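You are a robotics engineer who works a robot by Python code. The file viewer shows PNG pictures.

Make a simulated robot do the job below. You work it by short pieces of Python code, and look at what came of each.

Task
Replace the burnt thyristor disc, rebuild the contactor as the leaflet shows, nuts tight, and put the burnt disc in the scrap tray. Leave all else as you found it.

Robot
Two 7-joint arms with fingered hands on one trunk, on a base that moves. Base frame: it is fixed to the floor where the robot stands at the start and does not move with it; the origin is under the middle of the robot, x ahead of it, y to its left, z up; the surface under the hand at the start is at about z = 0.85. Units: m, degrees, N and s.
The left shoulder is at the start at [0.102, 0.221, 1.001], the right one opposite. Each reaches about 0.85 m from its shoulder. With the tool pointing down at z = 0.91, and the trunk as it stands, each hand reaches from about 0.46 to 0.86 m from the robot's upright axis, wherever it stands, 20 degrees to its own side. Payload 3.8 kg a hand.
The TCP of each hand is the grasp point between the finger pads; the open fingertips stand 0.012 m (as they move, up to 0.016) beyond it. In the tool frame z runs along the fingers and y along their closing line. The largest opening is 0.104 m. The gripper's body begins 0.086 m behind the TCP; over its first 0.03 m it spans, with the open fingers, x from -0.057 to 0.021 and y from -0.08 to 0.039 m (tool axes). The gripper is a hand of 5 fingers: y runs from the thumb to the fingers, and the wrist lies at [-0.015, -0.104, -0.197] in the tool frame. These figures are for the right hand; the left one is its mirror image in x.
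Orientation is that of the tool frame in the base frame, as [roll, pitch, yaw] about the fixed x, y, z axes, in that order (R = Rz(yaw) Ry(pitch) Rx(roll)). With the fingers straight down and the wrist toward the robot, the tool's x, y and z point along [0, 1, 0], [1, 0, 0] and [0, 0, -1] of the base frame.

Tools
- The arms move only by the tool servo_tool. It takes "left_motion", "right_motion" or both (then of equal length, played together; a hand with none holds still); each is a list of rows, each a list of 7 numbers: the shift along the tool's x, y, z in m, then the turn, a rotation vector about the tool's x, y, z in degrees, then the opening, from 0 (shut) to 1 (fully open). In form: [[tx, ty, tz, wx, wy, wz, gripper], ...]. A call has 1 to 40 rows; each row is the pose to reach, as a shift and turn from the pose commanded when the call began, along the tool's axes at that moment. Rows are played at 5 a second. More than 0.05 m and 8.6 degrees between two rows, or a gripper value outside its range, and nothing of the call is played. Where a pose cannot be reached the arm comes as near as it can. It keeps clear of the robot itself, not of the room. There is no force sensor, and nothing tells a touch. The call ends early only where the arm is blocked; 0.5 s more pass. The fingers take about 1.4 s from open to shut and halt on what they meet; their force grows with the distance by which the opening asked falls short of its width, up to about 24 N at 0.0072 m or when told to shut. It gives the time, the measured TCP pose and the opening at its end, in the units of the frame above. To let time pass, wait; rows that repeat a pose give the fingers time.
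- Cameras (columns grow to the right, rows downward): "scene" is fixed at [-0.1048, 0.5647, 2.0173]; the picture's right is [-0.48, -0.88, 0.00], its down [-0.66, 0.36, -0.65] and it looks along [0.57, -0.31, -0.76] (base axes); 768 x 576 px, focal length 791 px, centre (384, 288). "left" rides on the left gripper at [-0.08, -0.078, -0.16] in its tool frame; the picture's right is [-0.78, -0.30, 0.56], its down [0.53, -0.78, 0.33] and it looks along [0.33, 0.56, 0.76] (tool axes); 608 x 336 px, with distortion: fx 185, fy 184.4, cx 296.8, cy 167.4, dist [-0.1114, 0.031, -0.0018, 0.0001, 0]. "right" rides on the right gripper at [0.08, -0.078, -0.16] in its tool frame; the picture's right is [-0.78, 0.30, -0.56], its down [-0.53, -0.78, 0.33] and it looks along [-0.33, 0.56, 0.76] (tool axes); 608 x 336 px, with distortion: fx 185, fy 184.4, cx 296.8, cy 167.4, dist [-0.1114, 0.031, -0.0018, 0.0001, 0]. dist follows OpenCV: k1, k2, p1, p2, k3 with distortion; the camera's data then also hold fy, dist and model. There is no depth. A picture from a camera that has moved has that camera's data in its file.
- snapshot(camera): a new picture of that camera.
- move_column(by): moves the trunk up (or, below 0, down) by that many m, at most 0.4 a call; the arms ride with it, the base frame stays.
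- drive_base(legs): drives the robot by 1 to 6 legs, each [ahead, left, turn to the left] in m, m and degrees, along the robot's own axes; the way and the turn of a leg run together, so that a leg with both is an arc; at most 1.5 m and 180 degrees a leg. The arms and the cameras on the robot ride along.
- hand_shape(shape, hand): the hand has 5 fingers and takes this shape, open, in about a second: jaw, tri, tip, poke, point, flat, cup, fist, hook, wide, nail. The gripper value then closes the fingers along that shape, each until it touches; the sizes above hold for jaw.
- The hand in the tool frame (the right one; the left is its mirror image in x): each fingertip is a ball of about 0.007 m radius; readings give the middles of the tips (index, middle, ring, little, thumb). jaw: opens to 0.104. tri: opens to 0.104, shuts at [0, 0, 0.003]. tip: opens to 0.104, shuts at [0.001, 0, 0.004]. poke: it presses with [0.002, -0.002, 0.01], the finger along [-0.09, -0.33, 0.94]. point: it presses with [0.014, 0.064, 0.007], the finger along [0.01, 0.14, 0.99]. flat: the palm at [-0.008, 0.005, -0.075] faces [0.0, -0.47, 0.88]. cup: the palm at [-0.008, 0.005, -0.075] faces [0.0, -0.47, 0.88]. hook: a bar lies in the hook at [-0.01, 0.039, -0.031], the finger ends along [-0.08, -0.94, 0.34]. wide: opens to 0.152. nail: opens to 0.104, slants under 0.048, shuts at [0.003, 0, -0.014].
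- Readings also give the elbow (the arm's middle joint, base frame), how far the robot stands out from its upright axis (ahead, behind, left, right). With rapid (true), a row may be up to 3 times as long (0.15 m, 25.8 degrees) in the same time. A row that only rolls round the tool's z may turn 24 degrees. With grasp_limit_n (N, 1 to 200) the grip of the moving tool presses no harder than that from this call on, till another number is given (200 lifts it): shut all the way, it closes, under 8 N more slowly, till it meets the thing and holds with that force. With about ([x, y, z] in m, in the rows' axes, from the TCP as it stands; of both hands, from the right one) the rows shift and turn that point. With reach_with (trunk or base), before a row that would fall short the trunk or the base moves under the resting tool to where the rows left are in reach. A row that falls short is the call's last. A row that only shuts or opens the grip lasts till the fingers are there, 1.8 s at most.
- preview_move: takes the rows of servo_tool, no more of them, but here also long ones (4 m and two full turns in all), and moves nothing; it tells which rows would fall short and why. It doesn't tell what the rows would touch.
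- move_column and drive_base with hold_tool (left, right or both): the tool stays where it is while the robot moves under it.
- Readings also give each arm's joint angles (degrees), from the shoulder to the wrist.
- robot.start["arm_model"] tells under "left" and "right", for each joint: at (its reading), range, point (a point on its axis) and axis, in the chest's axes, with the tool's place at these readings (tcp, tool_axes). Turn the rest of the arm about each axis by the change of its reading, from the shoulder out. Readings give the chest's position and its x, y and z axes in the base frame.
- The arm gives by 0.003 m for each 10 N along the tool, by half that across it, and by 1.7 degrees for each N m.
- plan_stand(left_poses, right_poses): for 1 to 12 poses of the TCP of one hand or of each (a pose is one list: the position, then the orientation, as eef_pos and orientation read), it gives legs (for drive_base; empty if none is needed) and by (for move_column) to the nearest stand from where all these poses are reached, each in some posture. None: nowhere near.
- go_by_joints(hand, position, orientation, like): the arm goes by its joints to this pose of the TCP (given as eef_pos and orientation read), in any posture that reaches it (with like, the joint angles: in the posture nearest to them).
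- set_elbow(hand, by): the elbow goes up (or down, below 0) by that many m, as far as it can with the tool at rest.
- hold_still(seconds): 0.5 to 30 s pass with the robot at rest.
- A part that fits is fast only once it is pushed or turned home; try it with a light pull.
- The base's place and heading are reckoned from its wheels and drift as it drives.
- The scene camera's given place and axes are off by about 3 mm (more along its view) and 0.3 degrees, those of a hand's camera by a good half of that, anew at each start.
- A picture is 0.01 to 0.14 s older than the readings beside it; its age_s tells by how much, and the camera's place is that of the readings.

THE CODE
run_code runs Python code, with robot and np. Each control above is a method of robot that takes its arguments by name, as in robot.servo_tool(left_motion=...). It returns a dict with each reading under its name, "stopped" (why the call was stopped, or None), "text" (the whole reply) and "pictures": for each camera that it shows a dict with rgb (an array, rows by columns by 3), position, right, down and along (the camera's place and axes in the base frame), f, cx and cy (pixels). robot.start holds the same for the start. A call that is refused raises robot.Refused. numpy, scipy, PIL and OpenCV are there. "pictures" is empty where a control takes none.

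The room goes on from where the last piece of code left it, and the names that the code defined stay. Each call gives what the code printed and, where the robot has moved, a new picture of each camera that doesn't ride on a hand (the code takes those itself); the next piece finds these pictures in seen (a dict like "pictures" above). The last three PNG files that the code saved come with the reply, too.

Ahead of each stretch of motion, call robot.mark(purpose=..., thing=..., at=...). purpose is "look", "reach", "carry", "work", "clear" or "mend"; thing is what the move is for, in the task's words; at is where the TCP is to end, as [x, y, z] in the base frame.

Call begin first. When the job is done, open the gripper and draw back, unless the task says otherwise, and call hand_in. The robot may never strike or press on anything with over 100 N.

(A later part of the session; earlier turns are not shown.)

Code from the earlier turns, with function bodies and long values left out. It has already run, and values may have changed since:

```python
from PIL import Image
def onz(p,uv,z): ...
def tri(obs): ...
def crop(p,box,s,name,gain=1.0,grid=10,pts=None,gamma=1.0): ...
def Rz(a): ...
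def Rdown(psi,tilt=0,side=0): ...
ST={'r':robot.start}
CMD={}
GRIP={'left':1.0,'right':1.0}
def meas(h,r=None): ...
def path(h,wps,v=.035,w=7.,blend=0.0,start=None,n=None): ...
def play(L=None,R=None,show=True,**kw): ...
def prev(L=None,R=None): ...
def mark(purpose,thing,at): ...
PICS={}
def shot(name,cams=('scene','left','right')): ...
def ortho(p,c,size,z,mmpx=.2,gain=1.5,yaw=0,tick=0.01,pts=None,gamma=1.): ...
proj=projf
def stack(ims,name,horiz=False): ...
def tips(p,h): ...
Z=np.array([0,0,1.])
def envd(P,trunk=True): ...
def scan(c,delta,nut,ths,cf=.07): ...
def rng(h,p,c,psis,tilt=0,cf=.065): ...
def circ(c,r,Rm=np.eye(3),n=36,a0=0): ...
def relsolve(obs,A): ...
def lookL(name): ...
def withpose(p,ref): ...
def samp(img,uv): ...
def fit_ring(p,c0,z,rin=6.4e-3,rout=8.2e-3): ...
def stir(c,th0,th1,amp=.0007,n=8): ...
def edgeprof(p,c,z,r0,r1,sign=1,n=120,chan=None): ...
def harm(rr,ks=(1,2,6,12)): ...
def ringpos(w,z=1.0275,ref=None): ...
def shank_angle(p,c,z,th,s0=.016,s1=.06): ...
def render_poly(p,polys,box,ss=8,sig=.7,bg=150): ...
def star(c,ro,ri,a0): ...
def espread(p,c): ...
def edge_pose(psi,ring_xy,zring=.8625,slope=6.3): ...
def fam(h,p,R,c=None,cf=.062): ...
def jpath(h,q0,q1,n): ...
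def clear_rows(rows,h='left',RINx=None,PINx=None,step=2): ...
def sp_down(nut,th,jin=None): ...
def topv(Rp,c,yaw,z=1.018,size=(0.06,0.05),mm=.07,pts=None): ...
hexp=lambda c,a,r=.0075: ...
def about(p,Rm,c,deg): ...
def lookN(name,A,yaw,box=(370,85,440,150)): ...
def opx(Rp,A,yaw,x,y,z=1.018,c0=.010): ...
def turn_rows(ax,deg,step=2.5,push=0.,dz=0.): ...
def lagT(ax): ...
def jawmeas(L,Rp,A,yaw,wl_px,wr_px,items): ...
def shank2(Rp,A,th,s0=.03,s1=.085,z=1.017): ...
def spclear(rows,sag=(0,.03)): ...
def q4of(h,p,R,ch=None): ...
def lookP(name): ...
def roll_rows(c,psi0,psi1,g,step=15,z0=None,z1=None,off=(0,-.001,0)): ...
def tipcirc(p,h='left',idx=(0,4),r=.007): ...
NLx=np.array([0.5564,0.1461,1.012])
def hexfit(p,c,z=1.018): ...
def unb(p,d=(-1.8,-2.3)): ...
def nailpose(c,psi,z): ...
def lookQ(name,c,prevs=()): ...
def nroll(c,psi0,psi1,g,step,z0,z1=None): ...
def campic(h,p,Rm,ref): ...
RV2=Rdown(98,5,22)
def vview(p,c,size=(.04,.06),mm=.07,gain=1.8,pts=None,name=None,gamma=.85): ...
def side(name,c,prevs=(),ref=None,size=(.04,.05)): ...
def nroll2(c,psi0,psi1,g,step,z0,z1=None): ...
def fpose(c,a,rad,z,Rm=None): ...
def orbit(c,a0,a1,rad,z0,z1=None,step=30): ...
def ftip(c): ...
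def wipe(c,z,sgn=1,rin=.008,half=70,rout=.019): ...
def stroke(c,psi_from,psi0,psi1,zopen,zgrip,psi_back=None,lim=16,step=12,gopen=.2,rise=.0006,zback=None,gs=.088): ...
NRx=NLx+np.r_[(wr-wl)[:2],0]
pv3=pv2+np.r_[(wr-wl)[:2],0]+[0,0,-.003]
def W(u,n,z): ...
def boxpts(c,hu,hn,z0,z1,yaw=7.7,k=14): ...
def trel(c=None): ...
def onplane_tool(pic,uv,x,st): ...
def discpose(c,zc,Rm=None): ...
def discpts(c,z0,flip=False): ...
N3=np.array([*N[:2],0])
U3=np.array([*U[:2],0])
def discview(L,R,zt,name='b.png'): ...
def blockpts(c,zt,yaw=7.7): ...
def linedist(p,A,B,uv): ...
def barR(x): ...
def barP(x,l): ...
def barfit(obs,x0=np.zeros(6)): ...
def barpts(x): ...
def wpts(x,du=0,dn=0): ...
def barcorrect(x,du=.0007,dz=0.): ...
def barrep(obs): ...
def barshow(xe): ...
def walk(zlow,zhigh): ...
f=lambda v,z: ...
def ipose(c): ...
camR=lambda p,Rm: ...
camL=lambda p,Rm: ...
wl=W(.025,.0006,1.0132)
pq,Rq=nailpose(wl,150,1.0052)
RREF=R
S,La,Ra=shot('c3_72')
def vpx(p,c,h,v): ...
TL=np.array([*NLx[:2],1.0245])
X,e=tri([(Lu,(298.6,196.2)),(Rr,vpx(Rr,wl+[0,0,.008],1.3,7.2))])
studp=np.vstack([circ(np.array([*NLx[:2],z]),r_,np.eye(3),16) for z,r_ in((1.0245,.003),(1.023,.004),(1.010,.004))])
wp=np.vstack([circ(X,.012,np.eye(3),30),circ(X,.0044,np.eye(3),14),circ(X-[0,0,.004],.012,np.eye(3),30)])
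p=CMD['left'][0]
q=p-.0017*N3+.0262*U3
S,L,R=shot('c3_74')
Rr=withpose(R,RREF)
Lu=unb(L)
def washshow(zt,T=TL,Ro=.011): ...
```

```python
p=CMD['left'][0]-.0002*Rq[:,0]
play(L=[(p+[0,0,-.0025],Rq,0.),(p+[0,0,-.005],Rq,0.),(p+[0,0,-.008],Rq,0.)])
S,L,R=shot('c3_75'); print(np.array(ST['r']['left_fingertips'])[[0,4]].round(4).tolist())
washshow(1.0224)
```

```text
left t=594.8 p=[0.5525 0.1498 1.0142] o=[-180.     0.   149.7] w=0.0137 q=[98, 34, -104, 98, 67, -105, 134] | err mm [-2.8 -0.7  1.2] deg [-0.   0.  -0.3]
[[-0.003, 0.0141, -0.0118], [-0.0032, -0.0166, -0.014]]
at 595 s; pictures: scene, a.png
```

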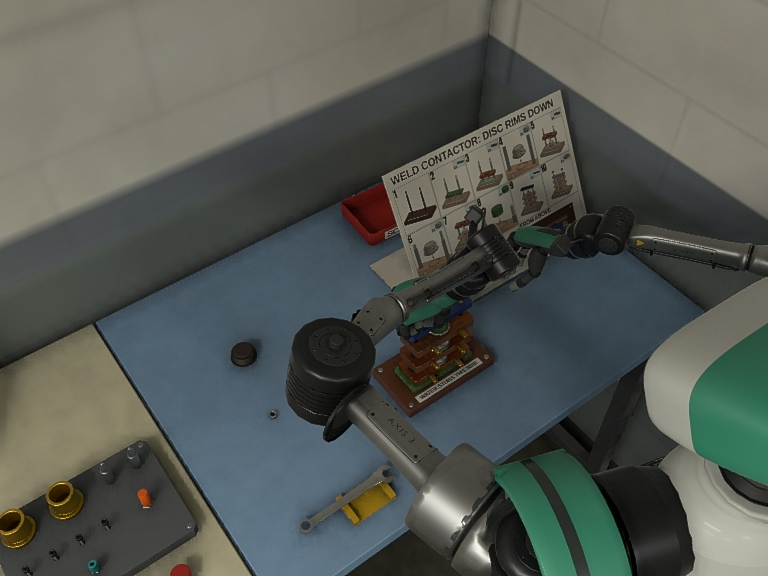

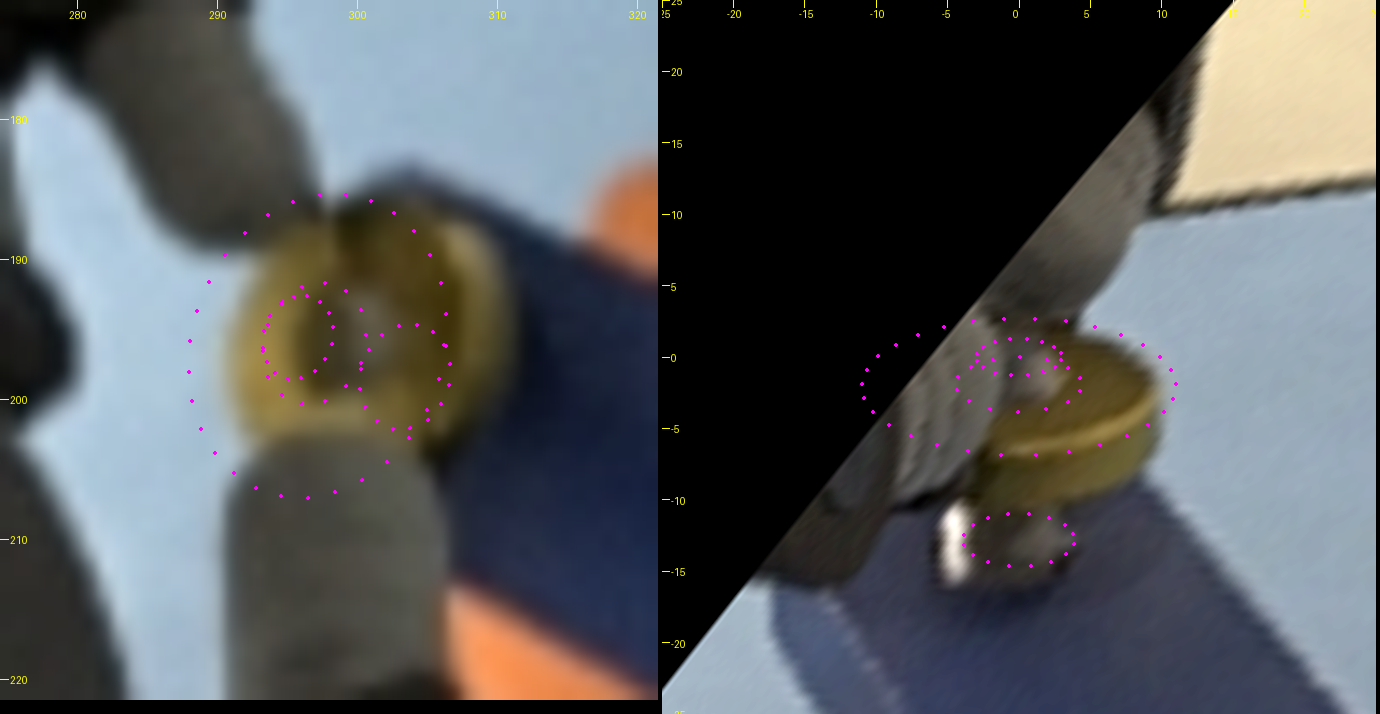

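```python
p=CMD['left'][0]
play(L=[(p+[0,0,-.003],Rq,0.),(p+[0,0,-.0065],Rq,0.),(p+[0,0,-.0065],Rq,.3)],show=False)
S,L,R=shot('c3_76'); washshow(1.0135)
wr=onz(unb(PICS['c3_66','l']),(279.3,188.8),.855); wr2=onz(unb(PICS['c3_66','s'],(-.5,-.9)) if 0 else unb(PICS['c3_59','s'],(-.5,-.9)),(324.3,351.6),.855); print(wr,wr2)
wr=(wr+wr2)/2
pq,Rq2=nailpose(wr,100,.872)
p=CMD['left'][0]
rows=path('left',[(p+[0,0,.03],Rq,.31,.015),(np.array([.60,.20,1.03]),Rdown(125),.31),(pq+[-.005,-.003,.05],Rq2,.31),(pq,Rq2,.31,.018)],v=.035,w=8,blend=.6)
for x_ in rows: print(x_[0].round(3),camL(x_[0],x_[1]).round(3))
rr=path('right',[(pv3,RV2,.15)],v=.015)
t=prev(L=rows,R=rr); print(t[:60])
```

```text
[0.6847 0.2487 0.855 ] [0.6894 0.2511 0.855 ]
[0.555 0.151 1.013] [0.586 0.043 1.173]
[0.555 0.151 1.027] [0.586 0.043 1.187]
[0.561 0.156 1.035] [0.585 0.047 1.195]
[0.573 0.17  1.034] [0.584 0.059 1.194]
[0.586 0.185 1.032] [0.583 0.073 1.192]
[0.601 0.199 1.026] [0.584 0.089 1.186]
[0.618 0.211 1.006] [0.59  0.103 1.166]
[0.637 0.222 0.982] [0.598 0.117 1.142]
[0.655 0.234 0.958] [0.606 0.133 1.118]
[0.673 0.245 0.934] [0.615 0.149 1.094]
[0.683 0.251 0.914] [0.62  0.158 1.074]
[0.685 0.252 0.897] [0.622 0.159 1.057]
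[0.687 0.253 0.88 ] [0.624 0.16  1.04 ]
[0.688 0.253 0.872] [0.625 0.161 1.032]
every row is in reach
left fingertips at the last pose, as n
at 597 s; pictures: scene, a.png
```

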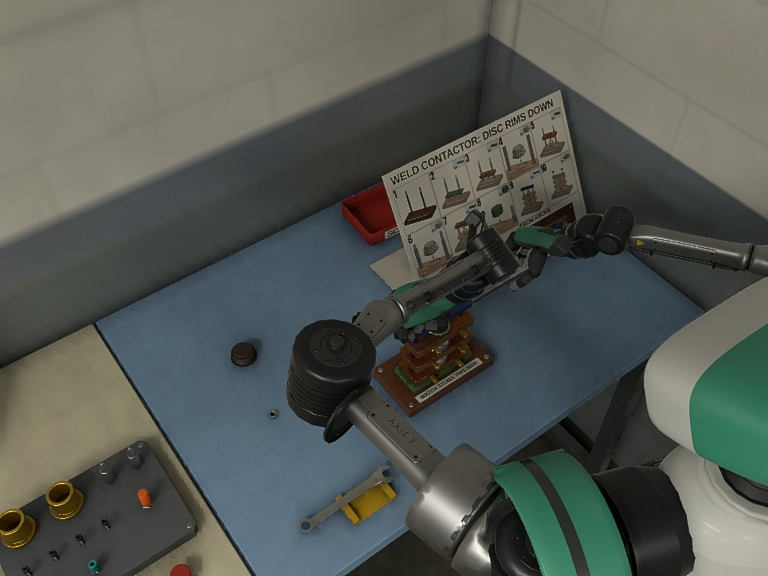

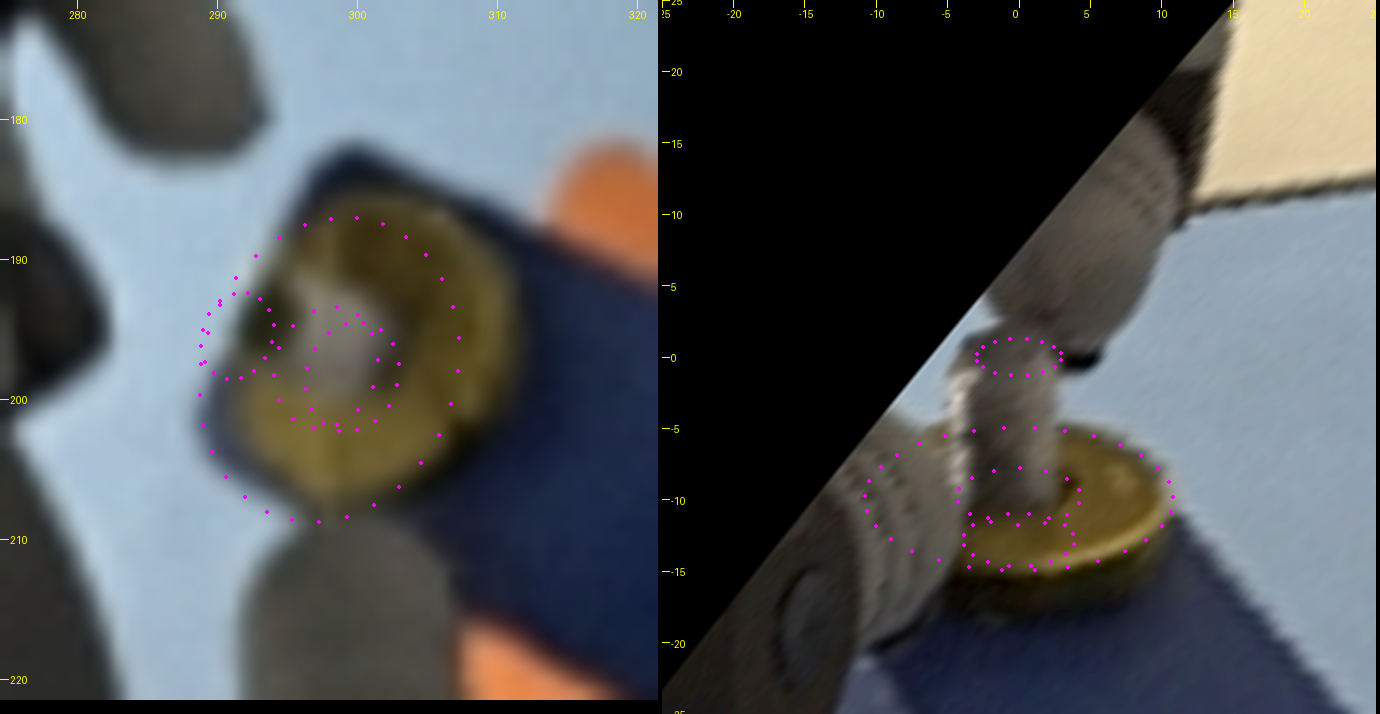

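```python
pq,Rq2=nailpose(wr,112,.868)
mark('reach','right washer',[*pq[:2],.845])
rows=path('left',[(p+[0,0,.03],Rq,.31,.015),(np.array([.615,.215,1.033]),Rdown(128),.31),(pq+[-.005,-.003,.05],Rq2,.31),(pq,Rq2,.31,.018)],v=.035,w=8,blend=.6)
t=prev(L=rows,R=rr); print(t[:60])
play(L=rows,R=rr)
S,L,R=shot('c3_77'); RREF=R; Lu=unb(L)
T=tips(L,'left')[[0,4]]; print(((T-wr)@Rq2*1e3).round(1))
stack([ortho(Lu,wr,(.06,.07),.855,mmpx=.08,gain=1.6,yaw=22,tick=.005),crop(L,(270,160,345,235),10,None,gain=1.6,pts=proj(Lu,tipcirc(L)))],'a.png',True)
TR=np.array([*NRx[:2],1.0245])
vview(R,TR,size=(.05,.05),name='b.png',pts=np.vstack([circ(np.array([*TR[:2],z]),r_,np.eye(3),16) for z,r_ in((1.0245,.003),(1.010,.004))]))
```

```text
every row is in reach
left fingertips at the last pose, as n
left t=600.3 p=[0.6869 0.2532 0.8674] o=[-180.     0.1  112.2] w=0.0309 q=[86, 42, -113, 75, 50, -55, 90] | err mm [ 0.1 -0.  -0.6] deg [-0.1 -0.   0.2]
right t=600.3 p=[ 0.6173 -0.1718  0.9567] o=[174.5 -21.9 100.1] w=0.0161 q=[74, 40, -83, 71, -85, 36, -172] | err mm [-0.  -0.2  0.5] deg [ 0.  -0.1  0. ]
[[  1.   24.1 -26.5]
 [  0.5 -22.9 -27.8]]
at 600 s; pictures: scene, a.png, b.png
```

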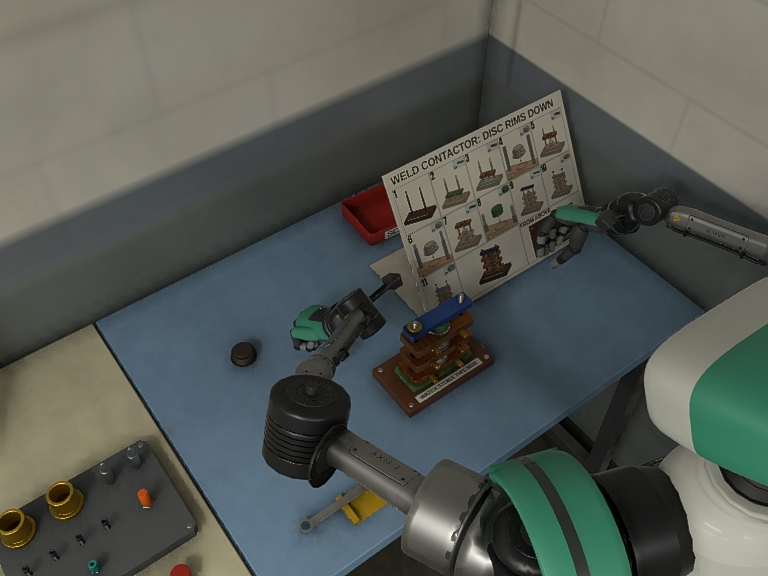

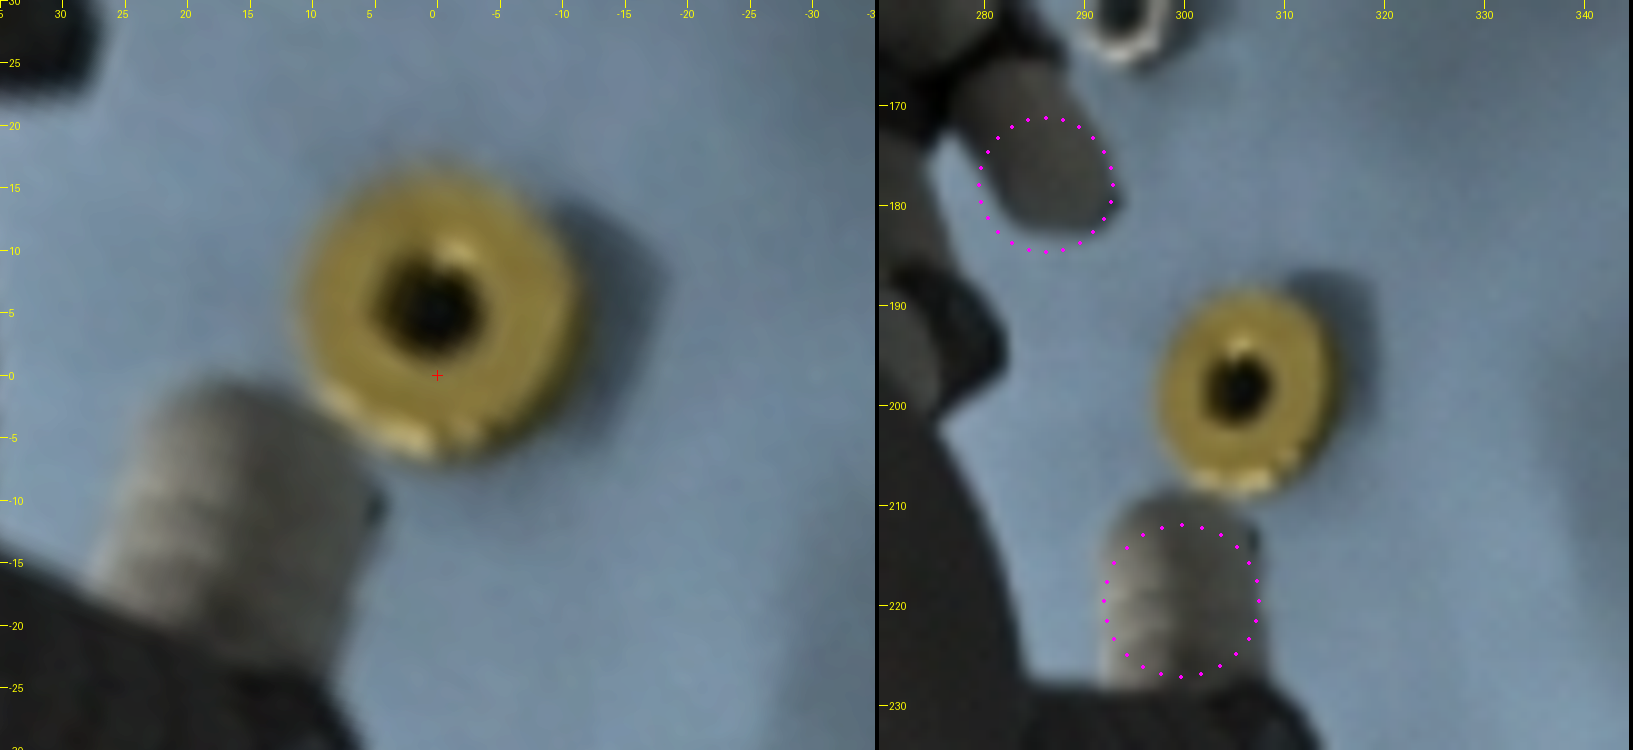

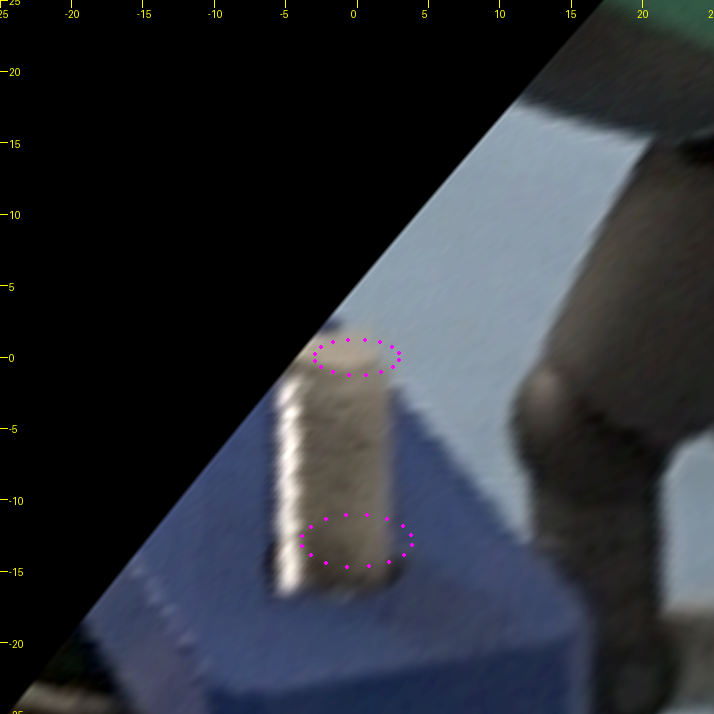

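```python
Rq=Rq2; p=CMD['left'][0]+.0052*Rq[:,1]-.0006*Rq[:,0]; p[2]=.8445
play(L=path('left',[(p+[0,0,.008],Rq,.31,.009),(p,Rq,.31,.004)],blend=.3))
S,L,R=shot('c3_78')
stack([crop(PICS['c3_71','l'],(270,160,345,235),9,None,gain=1.6),crop(L,(270,160,345,235),9,None,gain=1.6)],'a.png',True)
```

```text
left t=601.6 p=[0.6924 0.2551 0.844 ] o=[-180.     0.1  112.2] w=0.0309 q=[83, 40, -112, 71, 49, -52, 91] | err mm [ 0.6  0.5 -0.5] deg [-0.1 -0.   0.2]
at 602 s; pictures: scene, a.png
```

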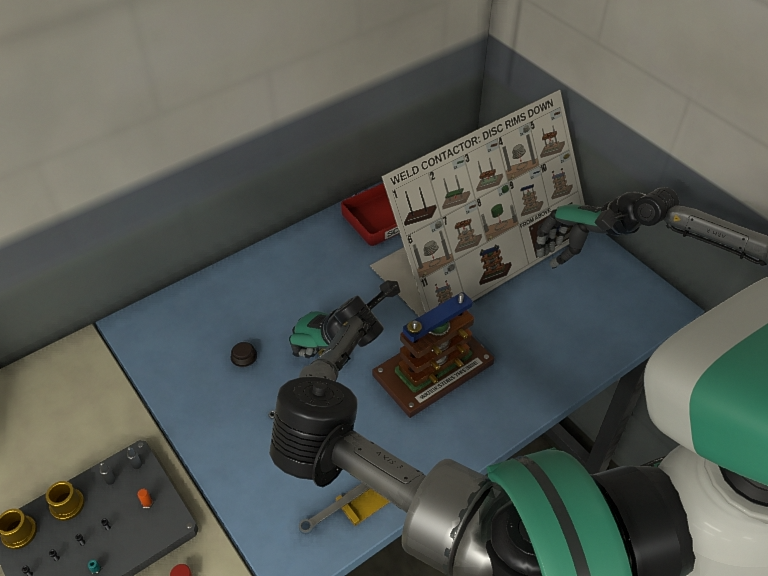

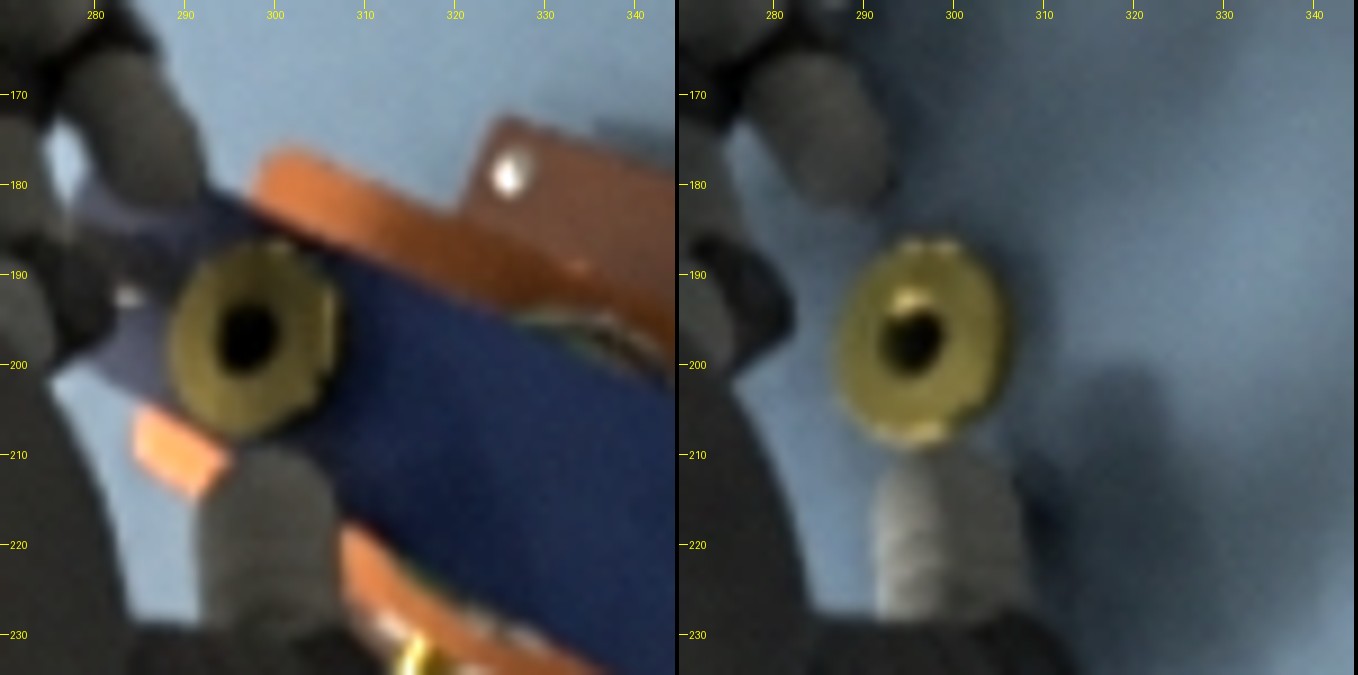

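```python
p=CMD['left'][0]+[0,0,-.0015]
play(L=[(p,Rq,.31),(p,Rq,0.)],grasp_limit_n=5)
S,La,Ra=shot('c3_79'); print(np.array(ST['r']['left_fingertips'])[[0,4]].round(4).tolist())
mark('carry','right washer',[*NRx[:2],1.007])
play(L=[(p+[0,0,.005],Rq,0.),(p+[0,0,.013],Rq,0.),(p+[0,0,.023],Rq,0.)])
S,L,R=shot('c3_80'); print(np.array(ST['r']['left_fingertips'])[[0,4]].round(4).tolist())
stack([crop(La,(270,160,345,235),9,None,gain=1.6),crop(L,(270,160,345,235),9,None,gain=1.6)],'a.png',True)
```

```text
left t=603.3 p=[0.6896 0.2557 0.8433] o=[-180.     0.2  112.2] w=0.0161 q=[83, 40, -112, 71, 48, -52, 91] | err mm [-2.2  1.1  0.3] deg [-0.2 -0.1  0.2]
[[-0.0031, 0.0155, -0.0144], [-0.0025, -0.0171, -0.0157]]
left t=604.3 p=[0.6898 0.2538 0.8657] o=[-180.     0.1  112.2] w=0.0155 q=[86, 41, -113, 73, 50, -54, 90] | err mm [-2.  -0.8 -0.3] deg [-0.1 -0.   0.2]
[[-0.0032, 0.0152, -0.0129], [-0.0025, -0.0171, -0.0157]]
at 604 s; pictures: scene, a.png
```

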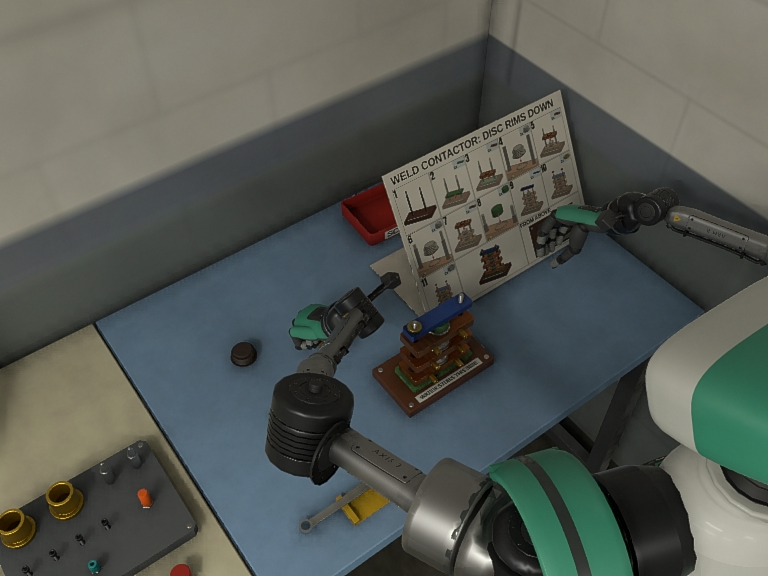

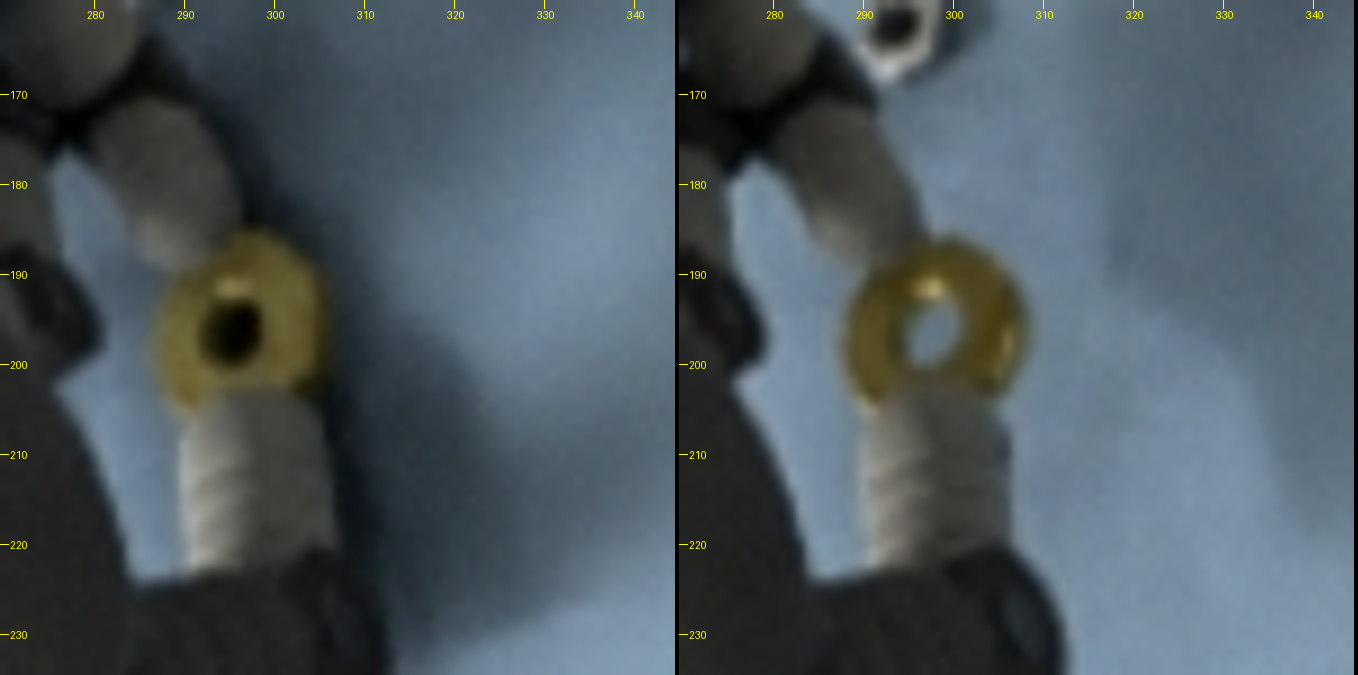

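```python
Rw=Rdown(108); q=np.array([*NRx[:2],1.0212])-Rw@[-.004,-.002,0]
p=CMD['left'][0]
rows=path('left',[(np.array([p[0]-.02,p[1]-.02,.975]),Rq,0.),(np.array([.625,.15,1.04]),Rq,0.),(q+[0,0,.012],Rw,0.),(q,Rw,0.,.012)],v=.043,blend=.7)
for x_ in rows: print(x_[0].round(3),camL(x_[0],x_[1]).round(3))
c3=camR(pv3,RV2); RV3=Rz(6)@RV2; pv6=c3+Rz(6)@(pv3-c3)
rr=path('right',[(pv6,RV3,.15)],v=.01,w=3)
t=prev(L=rows,R=rr); print(t[:60],pv6)
play(L=rows,R=rr)
S,L,R=shot('c3_81'); RREF=R; print(np.array(ST['r']['left_fingertips'])[[0,4]].round(4).tolist())
washshow(1.0304,TR)
```

```text
[0.688 0.251 0.887] [0.646 0.147 1.047]
[0.681 0.243 0.928] [0.638 0.14  1.088]
[0.672 0.233 0.966] [0.629 0.129 1.126]
[0.657 0.209 0.995] [0.615 0.105 1.155]
[0.64  0.178 1.019] [0.598 0.074 1.179]
[0.622 0.145 1.036] [0.579 0.042 1.196]
[0.602 0.11  1.037] [0.556 0.008 1.197]
[0.581 0.074 1.034] [ 0.533 -0.027  1.194]
[0.57  0.055 1.027] [ 0.521 -0.045  1.187]
[0.57  0.055 1.021] [ 0.521 -0.045  1.181]
right hand would fall short: row 1, 2, 3, 4, 5, 6, 7, 8, 9,  [ 0.6169 -0.1617  0.9562]
left t=605.6 p=[0.688  0.25   0.8857] o=[-180.     0.1  112.2] w=0.0155 q=[88, 43, -112, 77, 51, -57, 89] | err mm [ 117.9  194.9 -135.5] deg [-0.1 -0.   4.2]
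right t=605.6 p=[ 0.6175 -0.1701  0.9568] o=[174.6 -22.1 100.7] w=0.0161 q=[69, 39, -74, 70, -90, 40, -172] | err mm [ 0.6 -8.4  0.6] deg [ 0.2  0.  -5.3]
[[-0.0032, 0.0152, -0.0129], [-0.0025, -0.0171, -0.0157]]
at 606 s; pictures: scene, a.png
```

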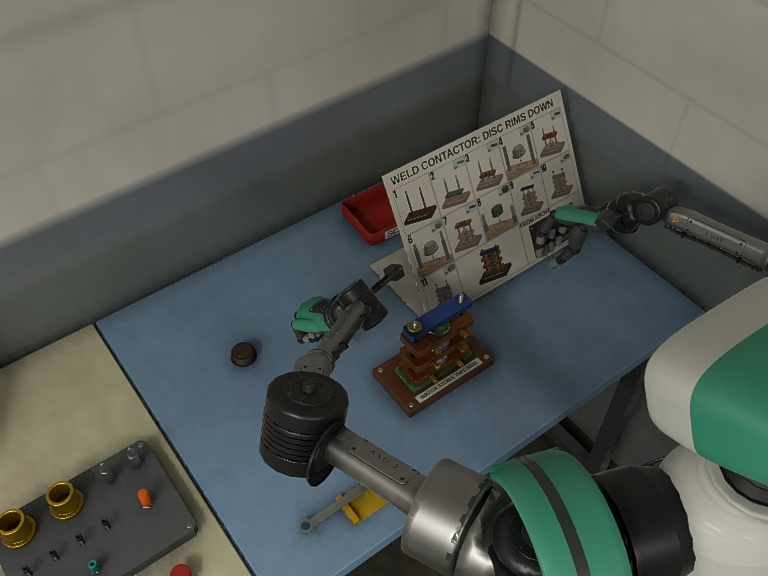

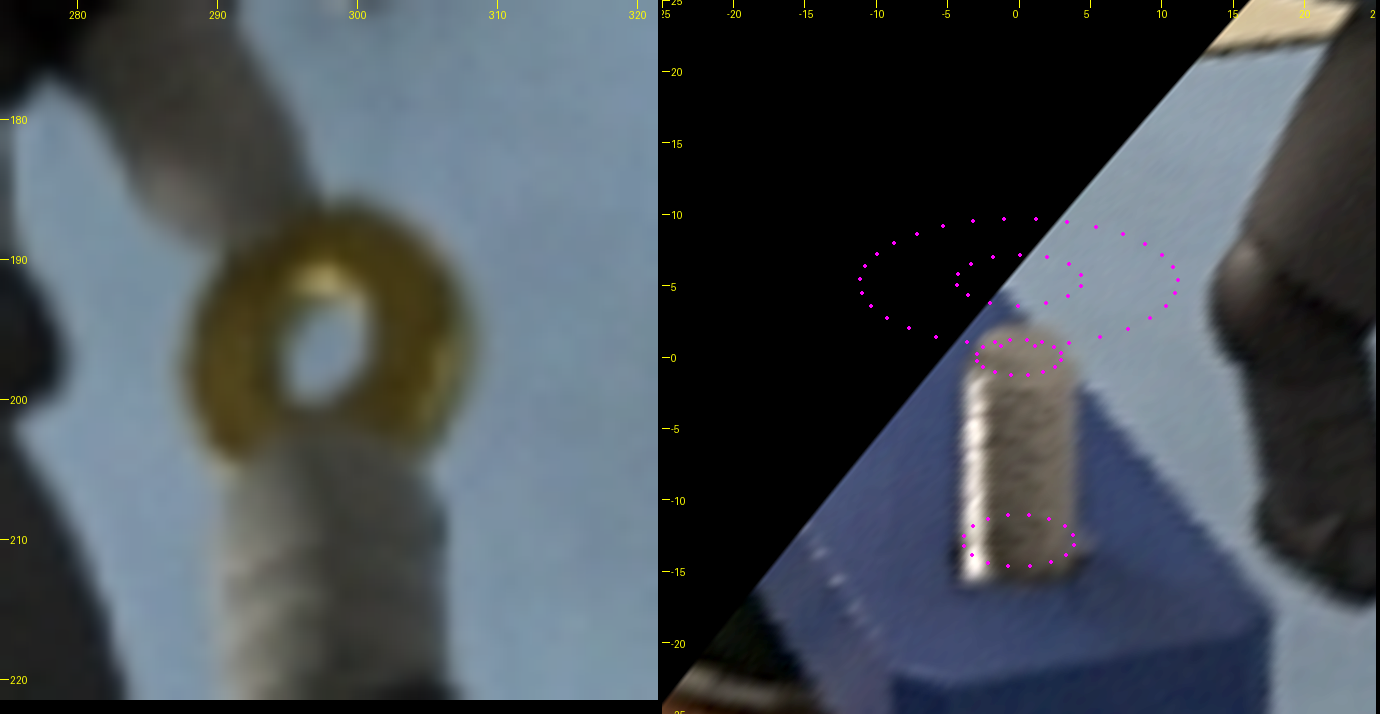

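```python
CMD['left']=(rows[0][0],rows[0][1]); CMD['right']=(rr[0][0],rr[0][1])
pv6=pv3+[0,.013,0]
rr=path('right',[(pv6,RV2,.15)],v=.004)
t=prev(L=rows[1:],R=rr); print(t[:100])
if t.startswith('every'):
    play(L=rows[1:],R=rr)
    S,L,R=shot('c3_82'); RREF=R; print(np.array(ST['r']['left_fingertips'])[[0,4]].round(4).tolist())
    washshow(1.0304,TR)
```

```text
every row is in reach
left fingertips at the last pose, as now bent (base frame): [[0.584, 0.056, 1.
left t=608.4 p=[0.5704 0.0547 1.019 ] o=[-179.9    0.3  108. ] w=0.0154 q=[100, 29, -105, 99, 58, -85, 104] | err mm [ 0.3 -0.4 -2.2] deg [-0.3  0.  -0. ]
right t=608.4 p=[ 0.6179 -0.1623  0.9575] o=[174.9 -22.   97.6] w=0.0161 q=[70, 39, -76, 73, -96, 38, -164] | err mm [ 0.6 -3.7  1.3] deg [ 0.   0.3 -2.3]
[[-0.0032, 0.0152, -0.0129], [-0.0025, -0.0171, -0.0157]]
at 608 s; pictures: scene, a.png
```

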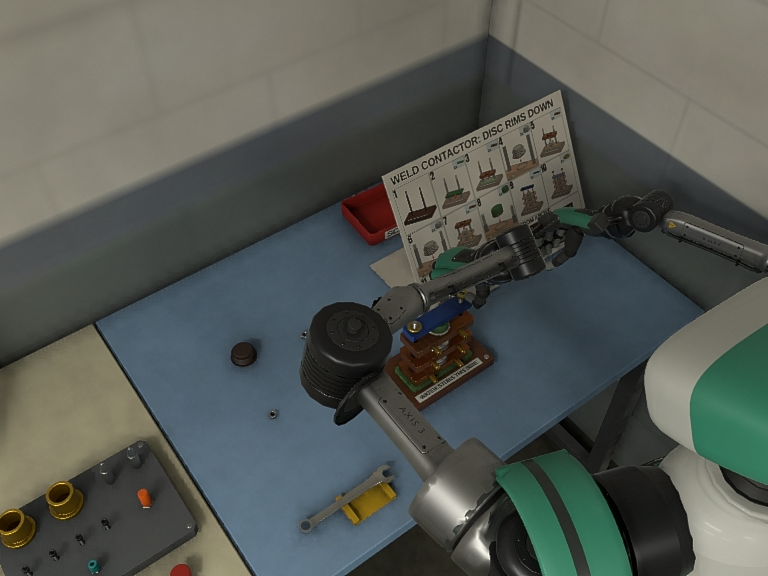

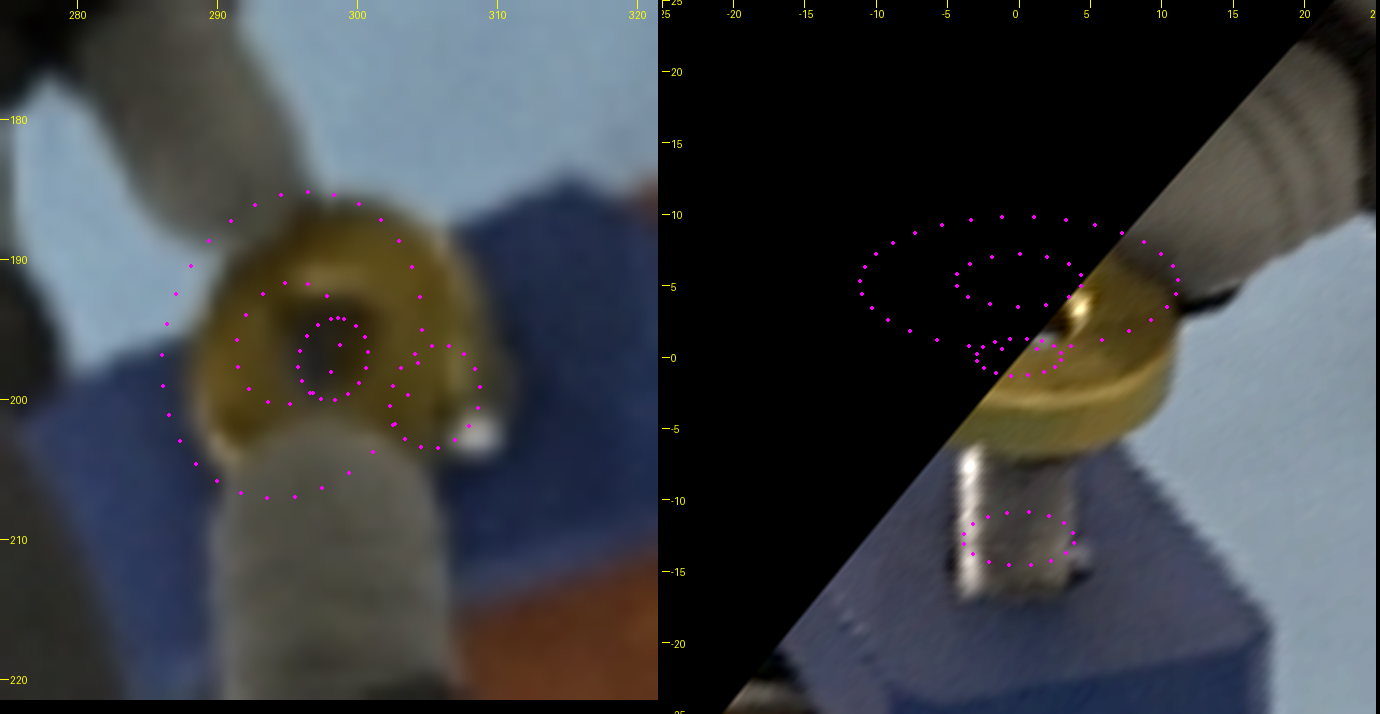

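```python
S,L,R=shot('c4_0')
print(meas('left') if callable(meas) else meas)
print(CMD, GRIP)
```

```text
(array([0.5704, 0.0547, 1.019 ]), array([[-0.309 ,  0.9511, -0.    ],
       [ 0.951 ,  0.309 , -0.0055],
       [-0.0052, -0.0017, -1.    ]]))
{'left': (array([0.5701, 0.0551, 1.0212]), array([[-0.309 ,  0.9511,  0.    ],
       [ 0.9511,  0.309 ,  0.    ],
       [-0.    ,  0.    , -1.    ]])), 'right': (array([ 0.6173, -0.1586,  0.9562]), array([[-0.1614,  0.9865,  0.0279],
       [ 0.9136,  0.1386,  0.3822],
       [ 0.3732,  0.0872, -0.9237]]))} {'left': 0.0, 'right': 0.15}
at 608 s; pictures: none, as the robot has not moved
```

```python
washshow(1.0255,TR)
stack([crop(L,(150,80,450,300),3,None,gain=1.3),crop(R,(0,80,300,300),3,None,gain=1.3)],'b.png',True)
Image.fromarray(S['rgb']).save('c.png')
```

```text
at 608 s; pictures: a.png, b.png, c.png
```

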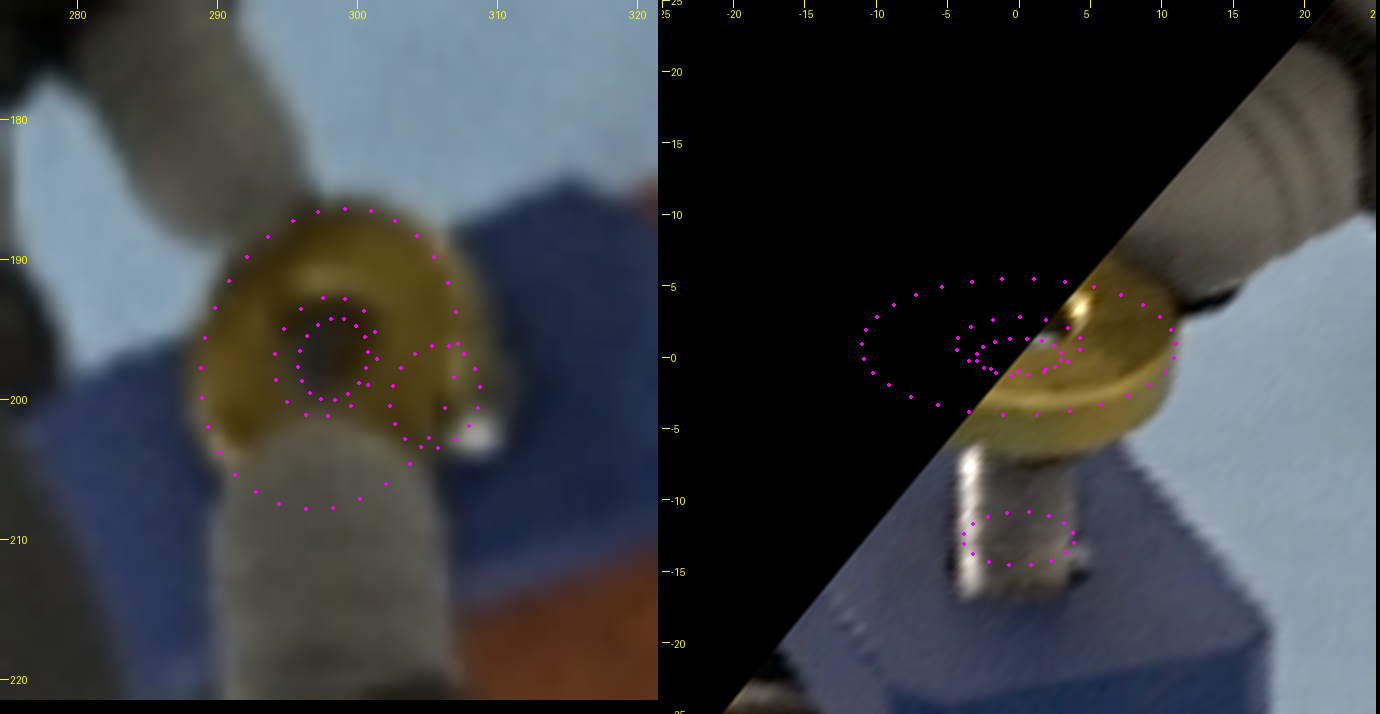

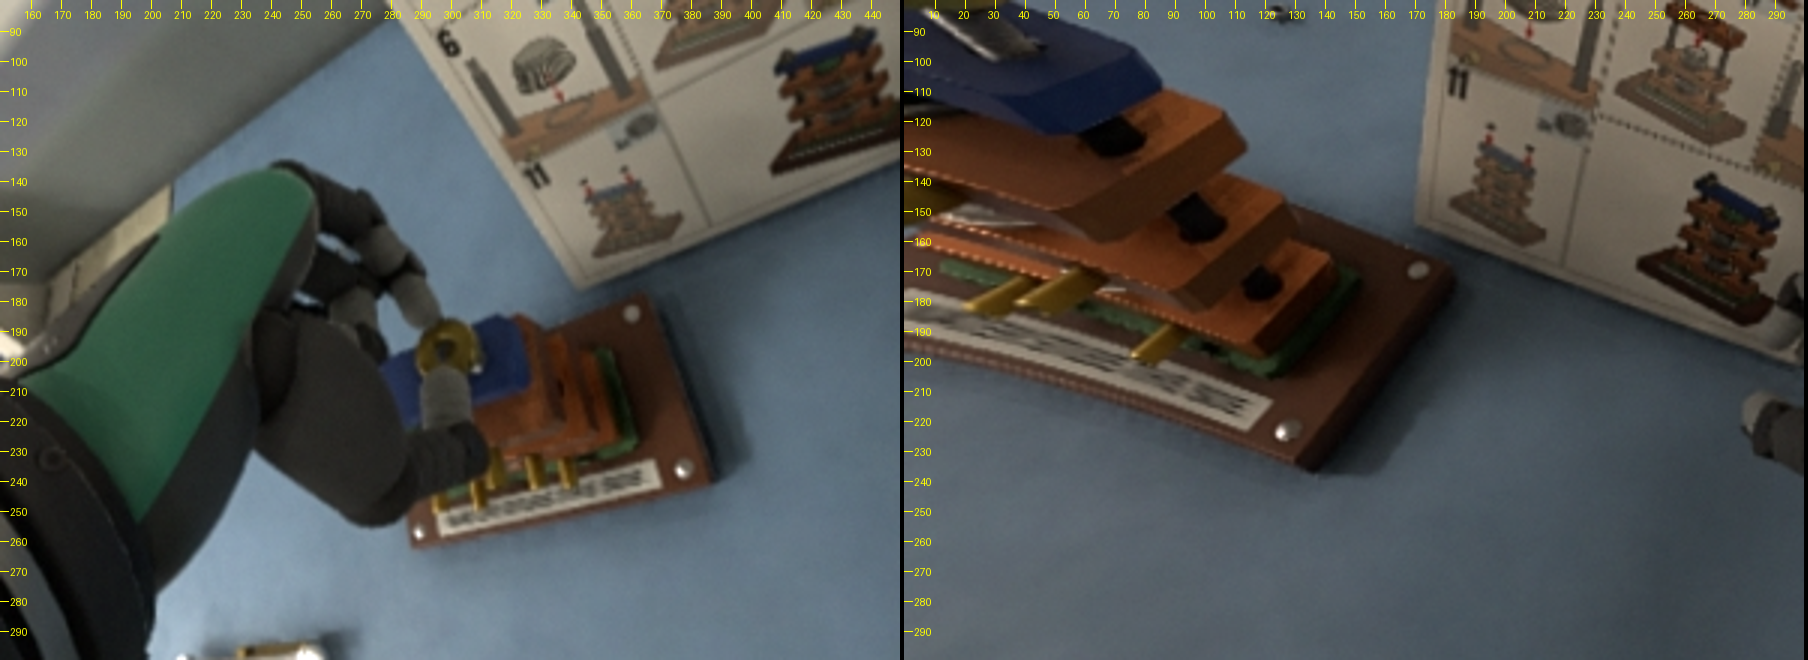

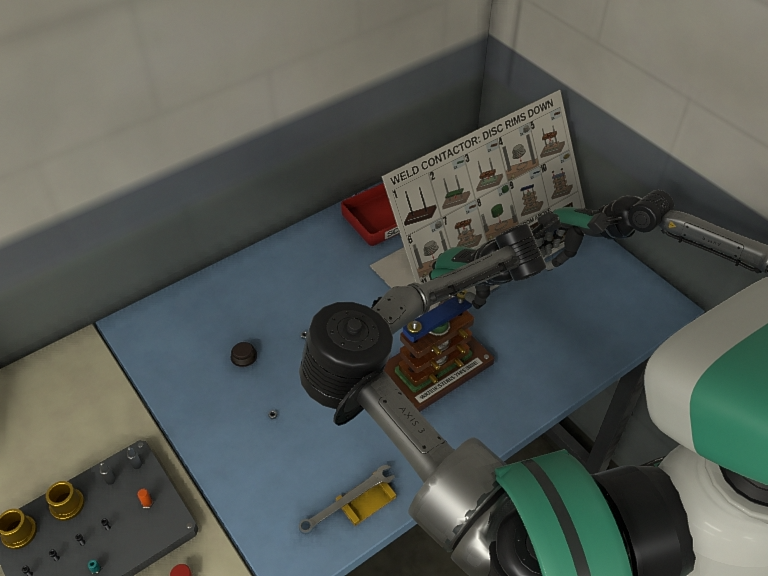

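```python
p0,Rw=CMD['left']
tgt=p0+[0,0,-.007]
mark('carry','right washer',tgt)
rows=path('left',[(tgt,None,0.0)],v=.003)
t=prev(L=rows); print(t[:200])
assert t.lower().startswith('every')
play(L=rows,grasp_limit_n=5)
S,L,R=shot('c4_1'); washshow(1.0185,TR)
```

```text
every row is in reach
left fingertips at the last pose, as now bent (base frame): [[0.584, 0.056, 1.027], [0.563, 0.062, 1.07], [0.556, 0.077, 1.078], [0.551, 0.088, 1.083], [0.554, 0.047, 1.029]]
left t=609.4 p=[0.5702 0.0551 1.0132] o=[-180.     0.3  108. ] w=0.0156 q=[100, 29, -105, 99, 58, -84, 104] | err mm [ 0.1  0.  -1. ] deg [-0.3 -0.1 -0. ]
at 609 s; pictures: scene, a.png
```

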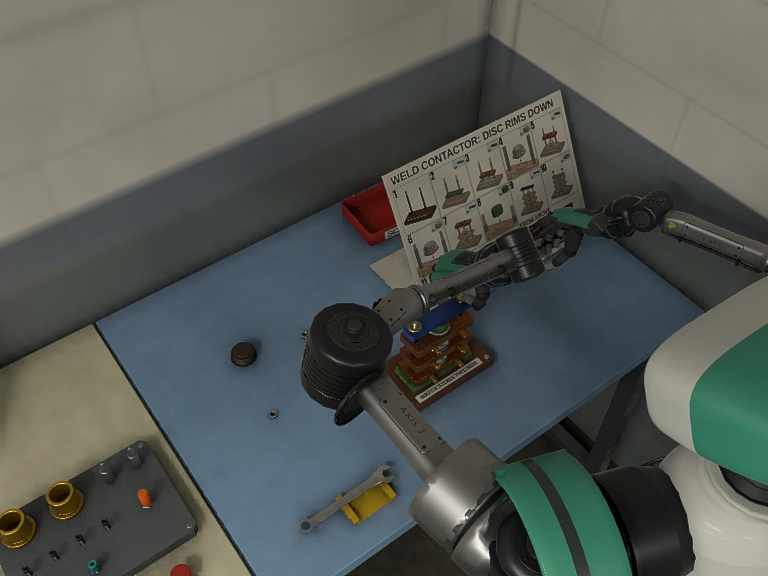

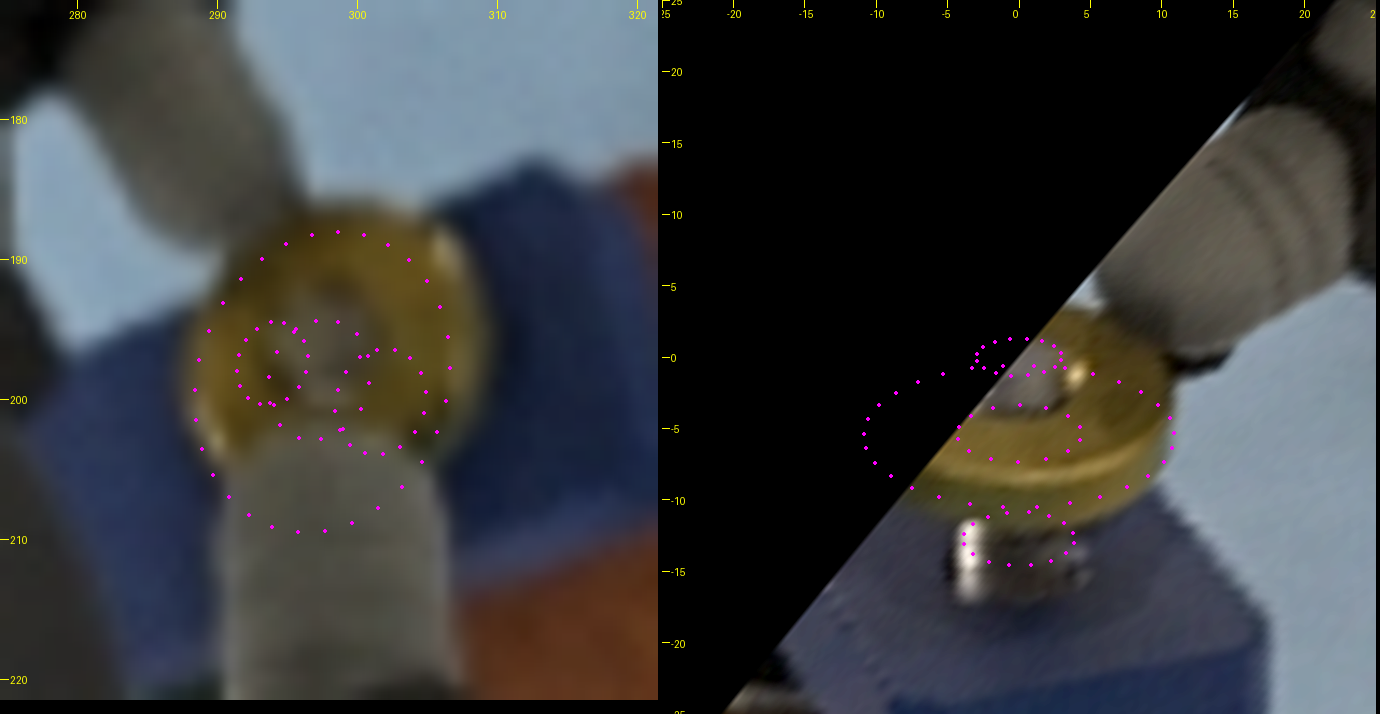

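```python
p0,Rw=CMD['left']
tgt=p0+[0,0,-.006]
mark('carry','right washer',tgt)
rows=path('left',[(tgt,None,0.0)],v=.003)
rows+=[(tgt,Rw,.3)]
t=prev(L=rows); print(t[:60])
assert t.lower().startswith('every')
play(L=rows,grasp_limit_n=5)
S,L,R=shot('c4_2'); washshow(1.0132,TR)
```

```text
every row is in reach
left fingertips at the last pose, as n
left t=611.7 p=[0.5699 0.0541 1.0085] o=[-179.9    0.2  108. ] w=0.0304 q=[99, 29, -106, 99, 57, -84, 104] | err mm [-0.2 -1.   0.3] deg [-0.2  0.  -0. ]
at 612 s; pictures: scene, a.png
```

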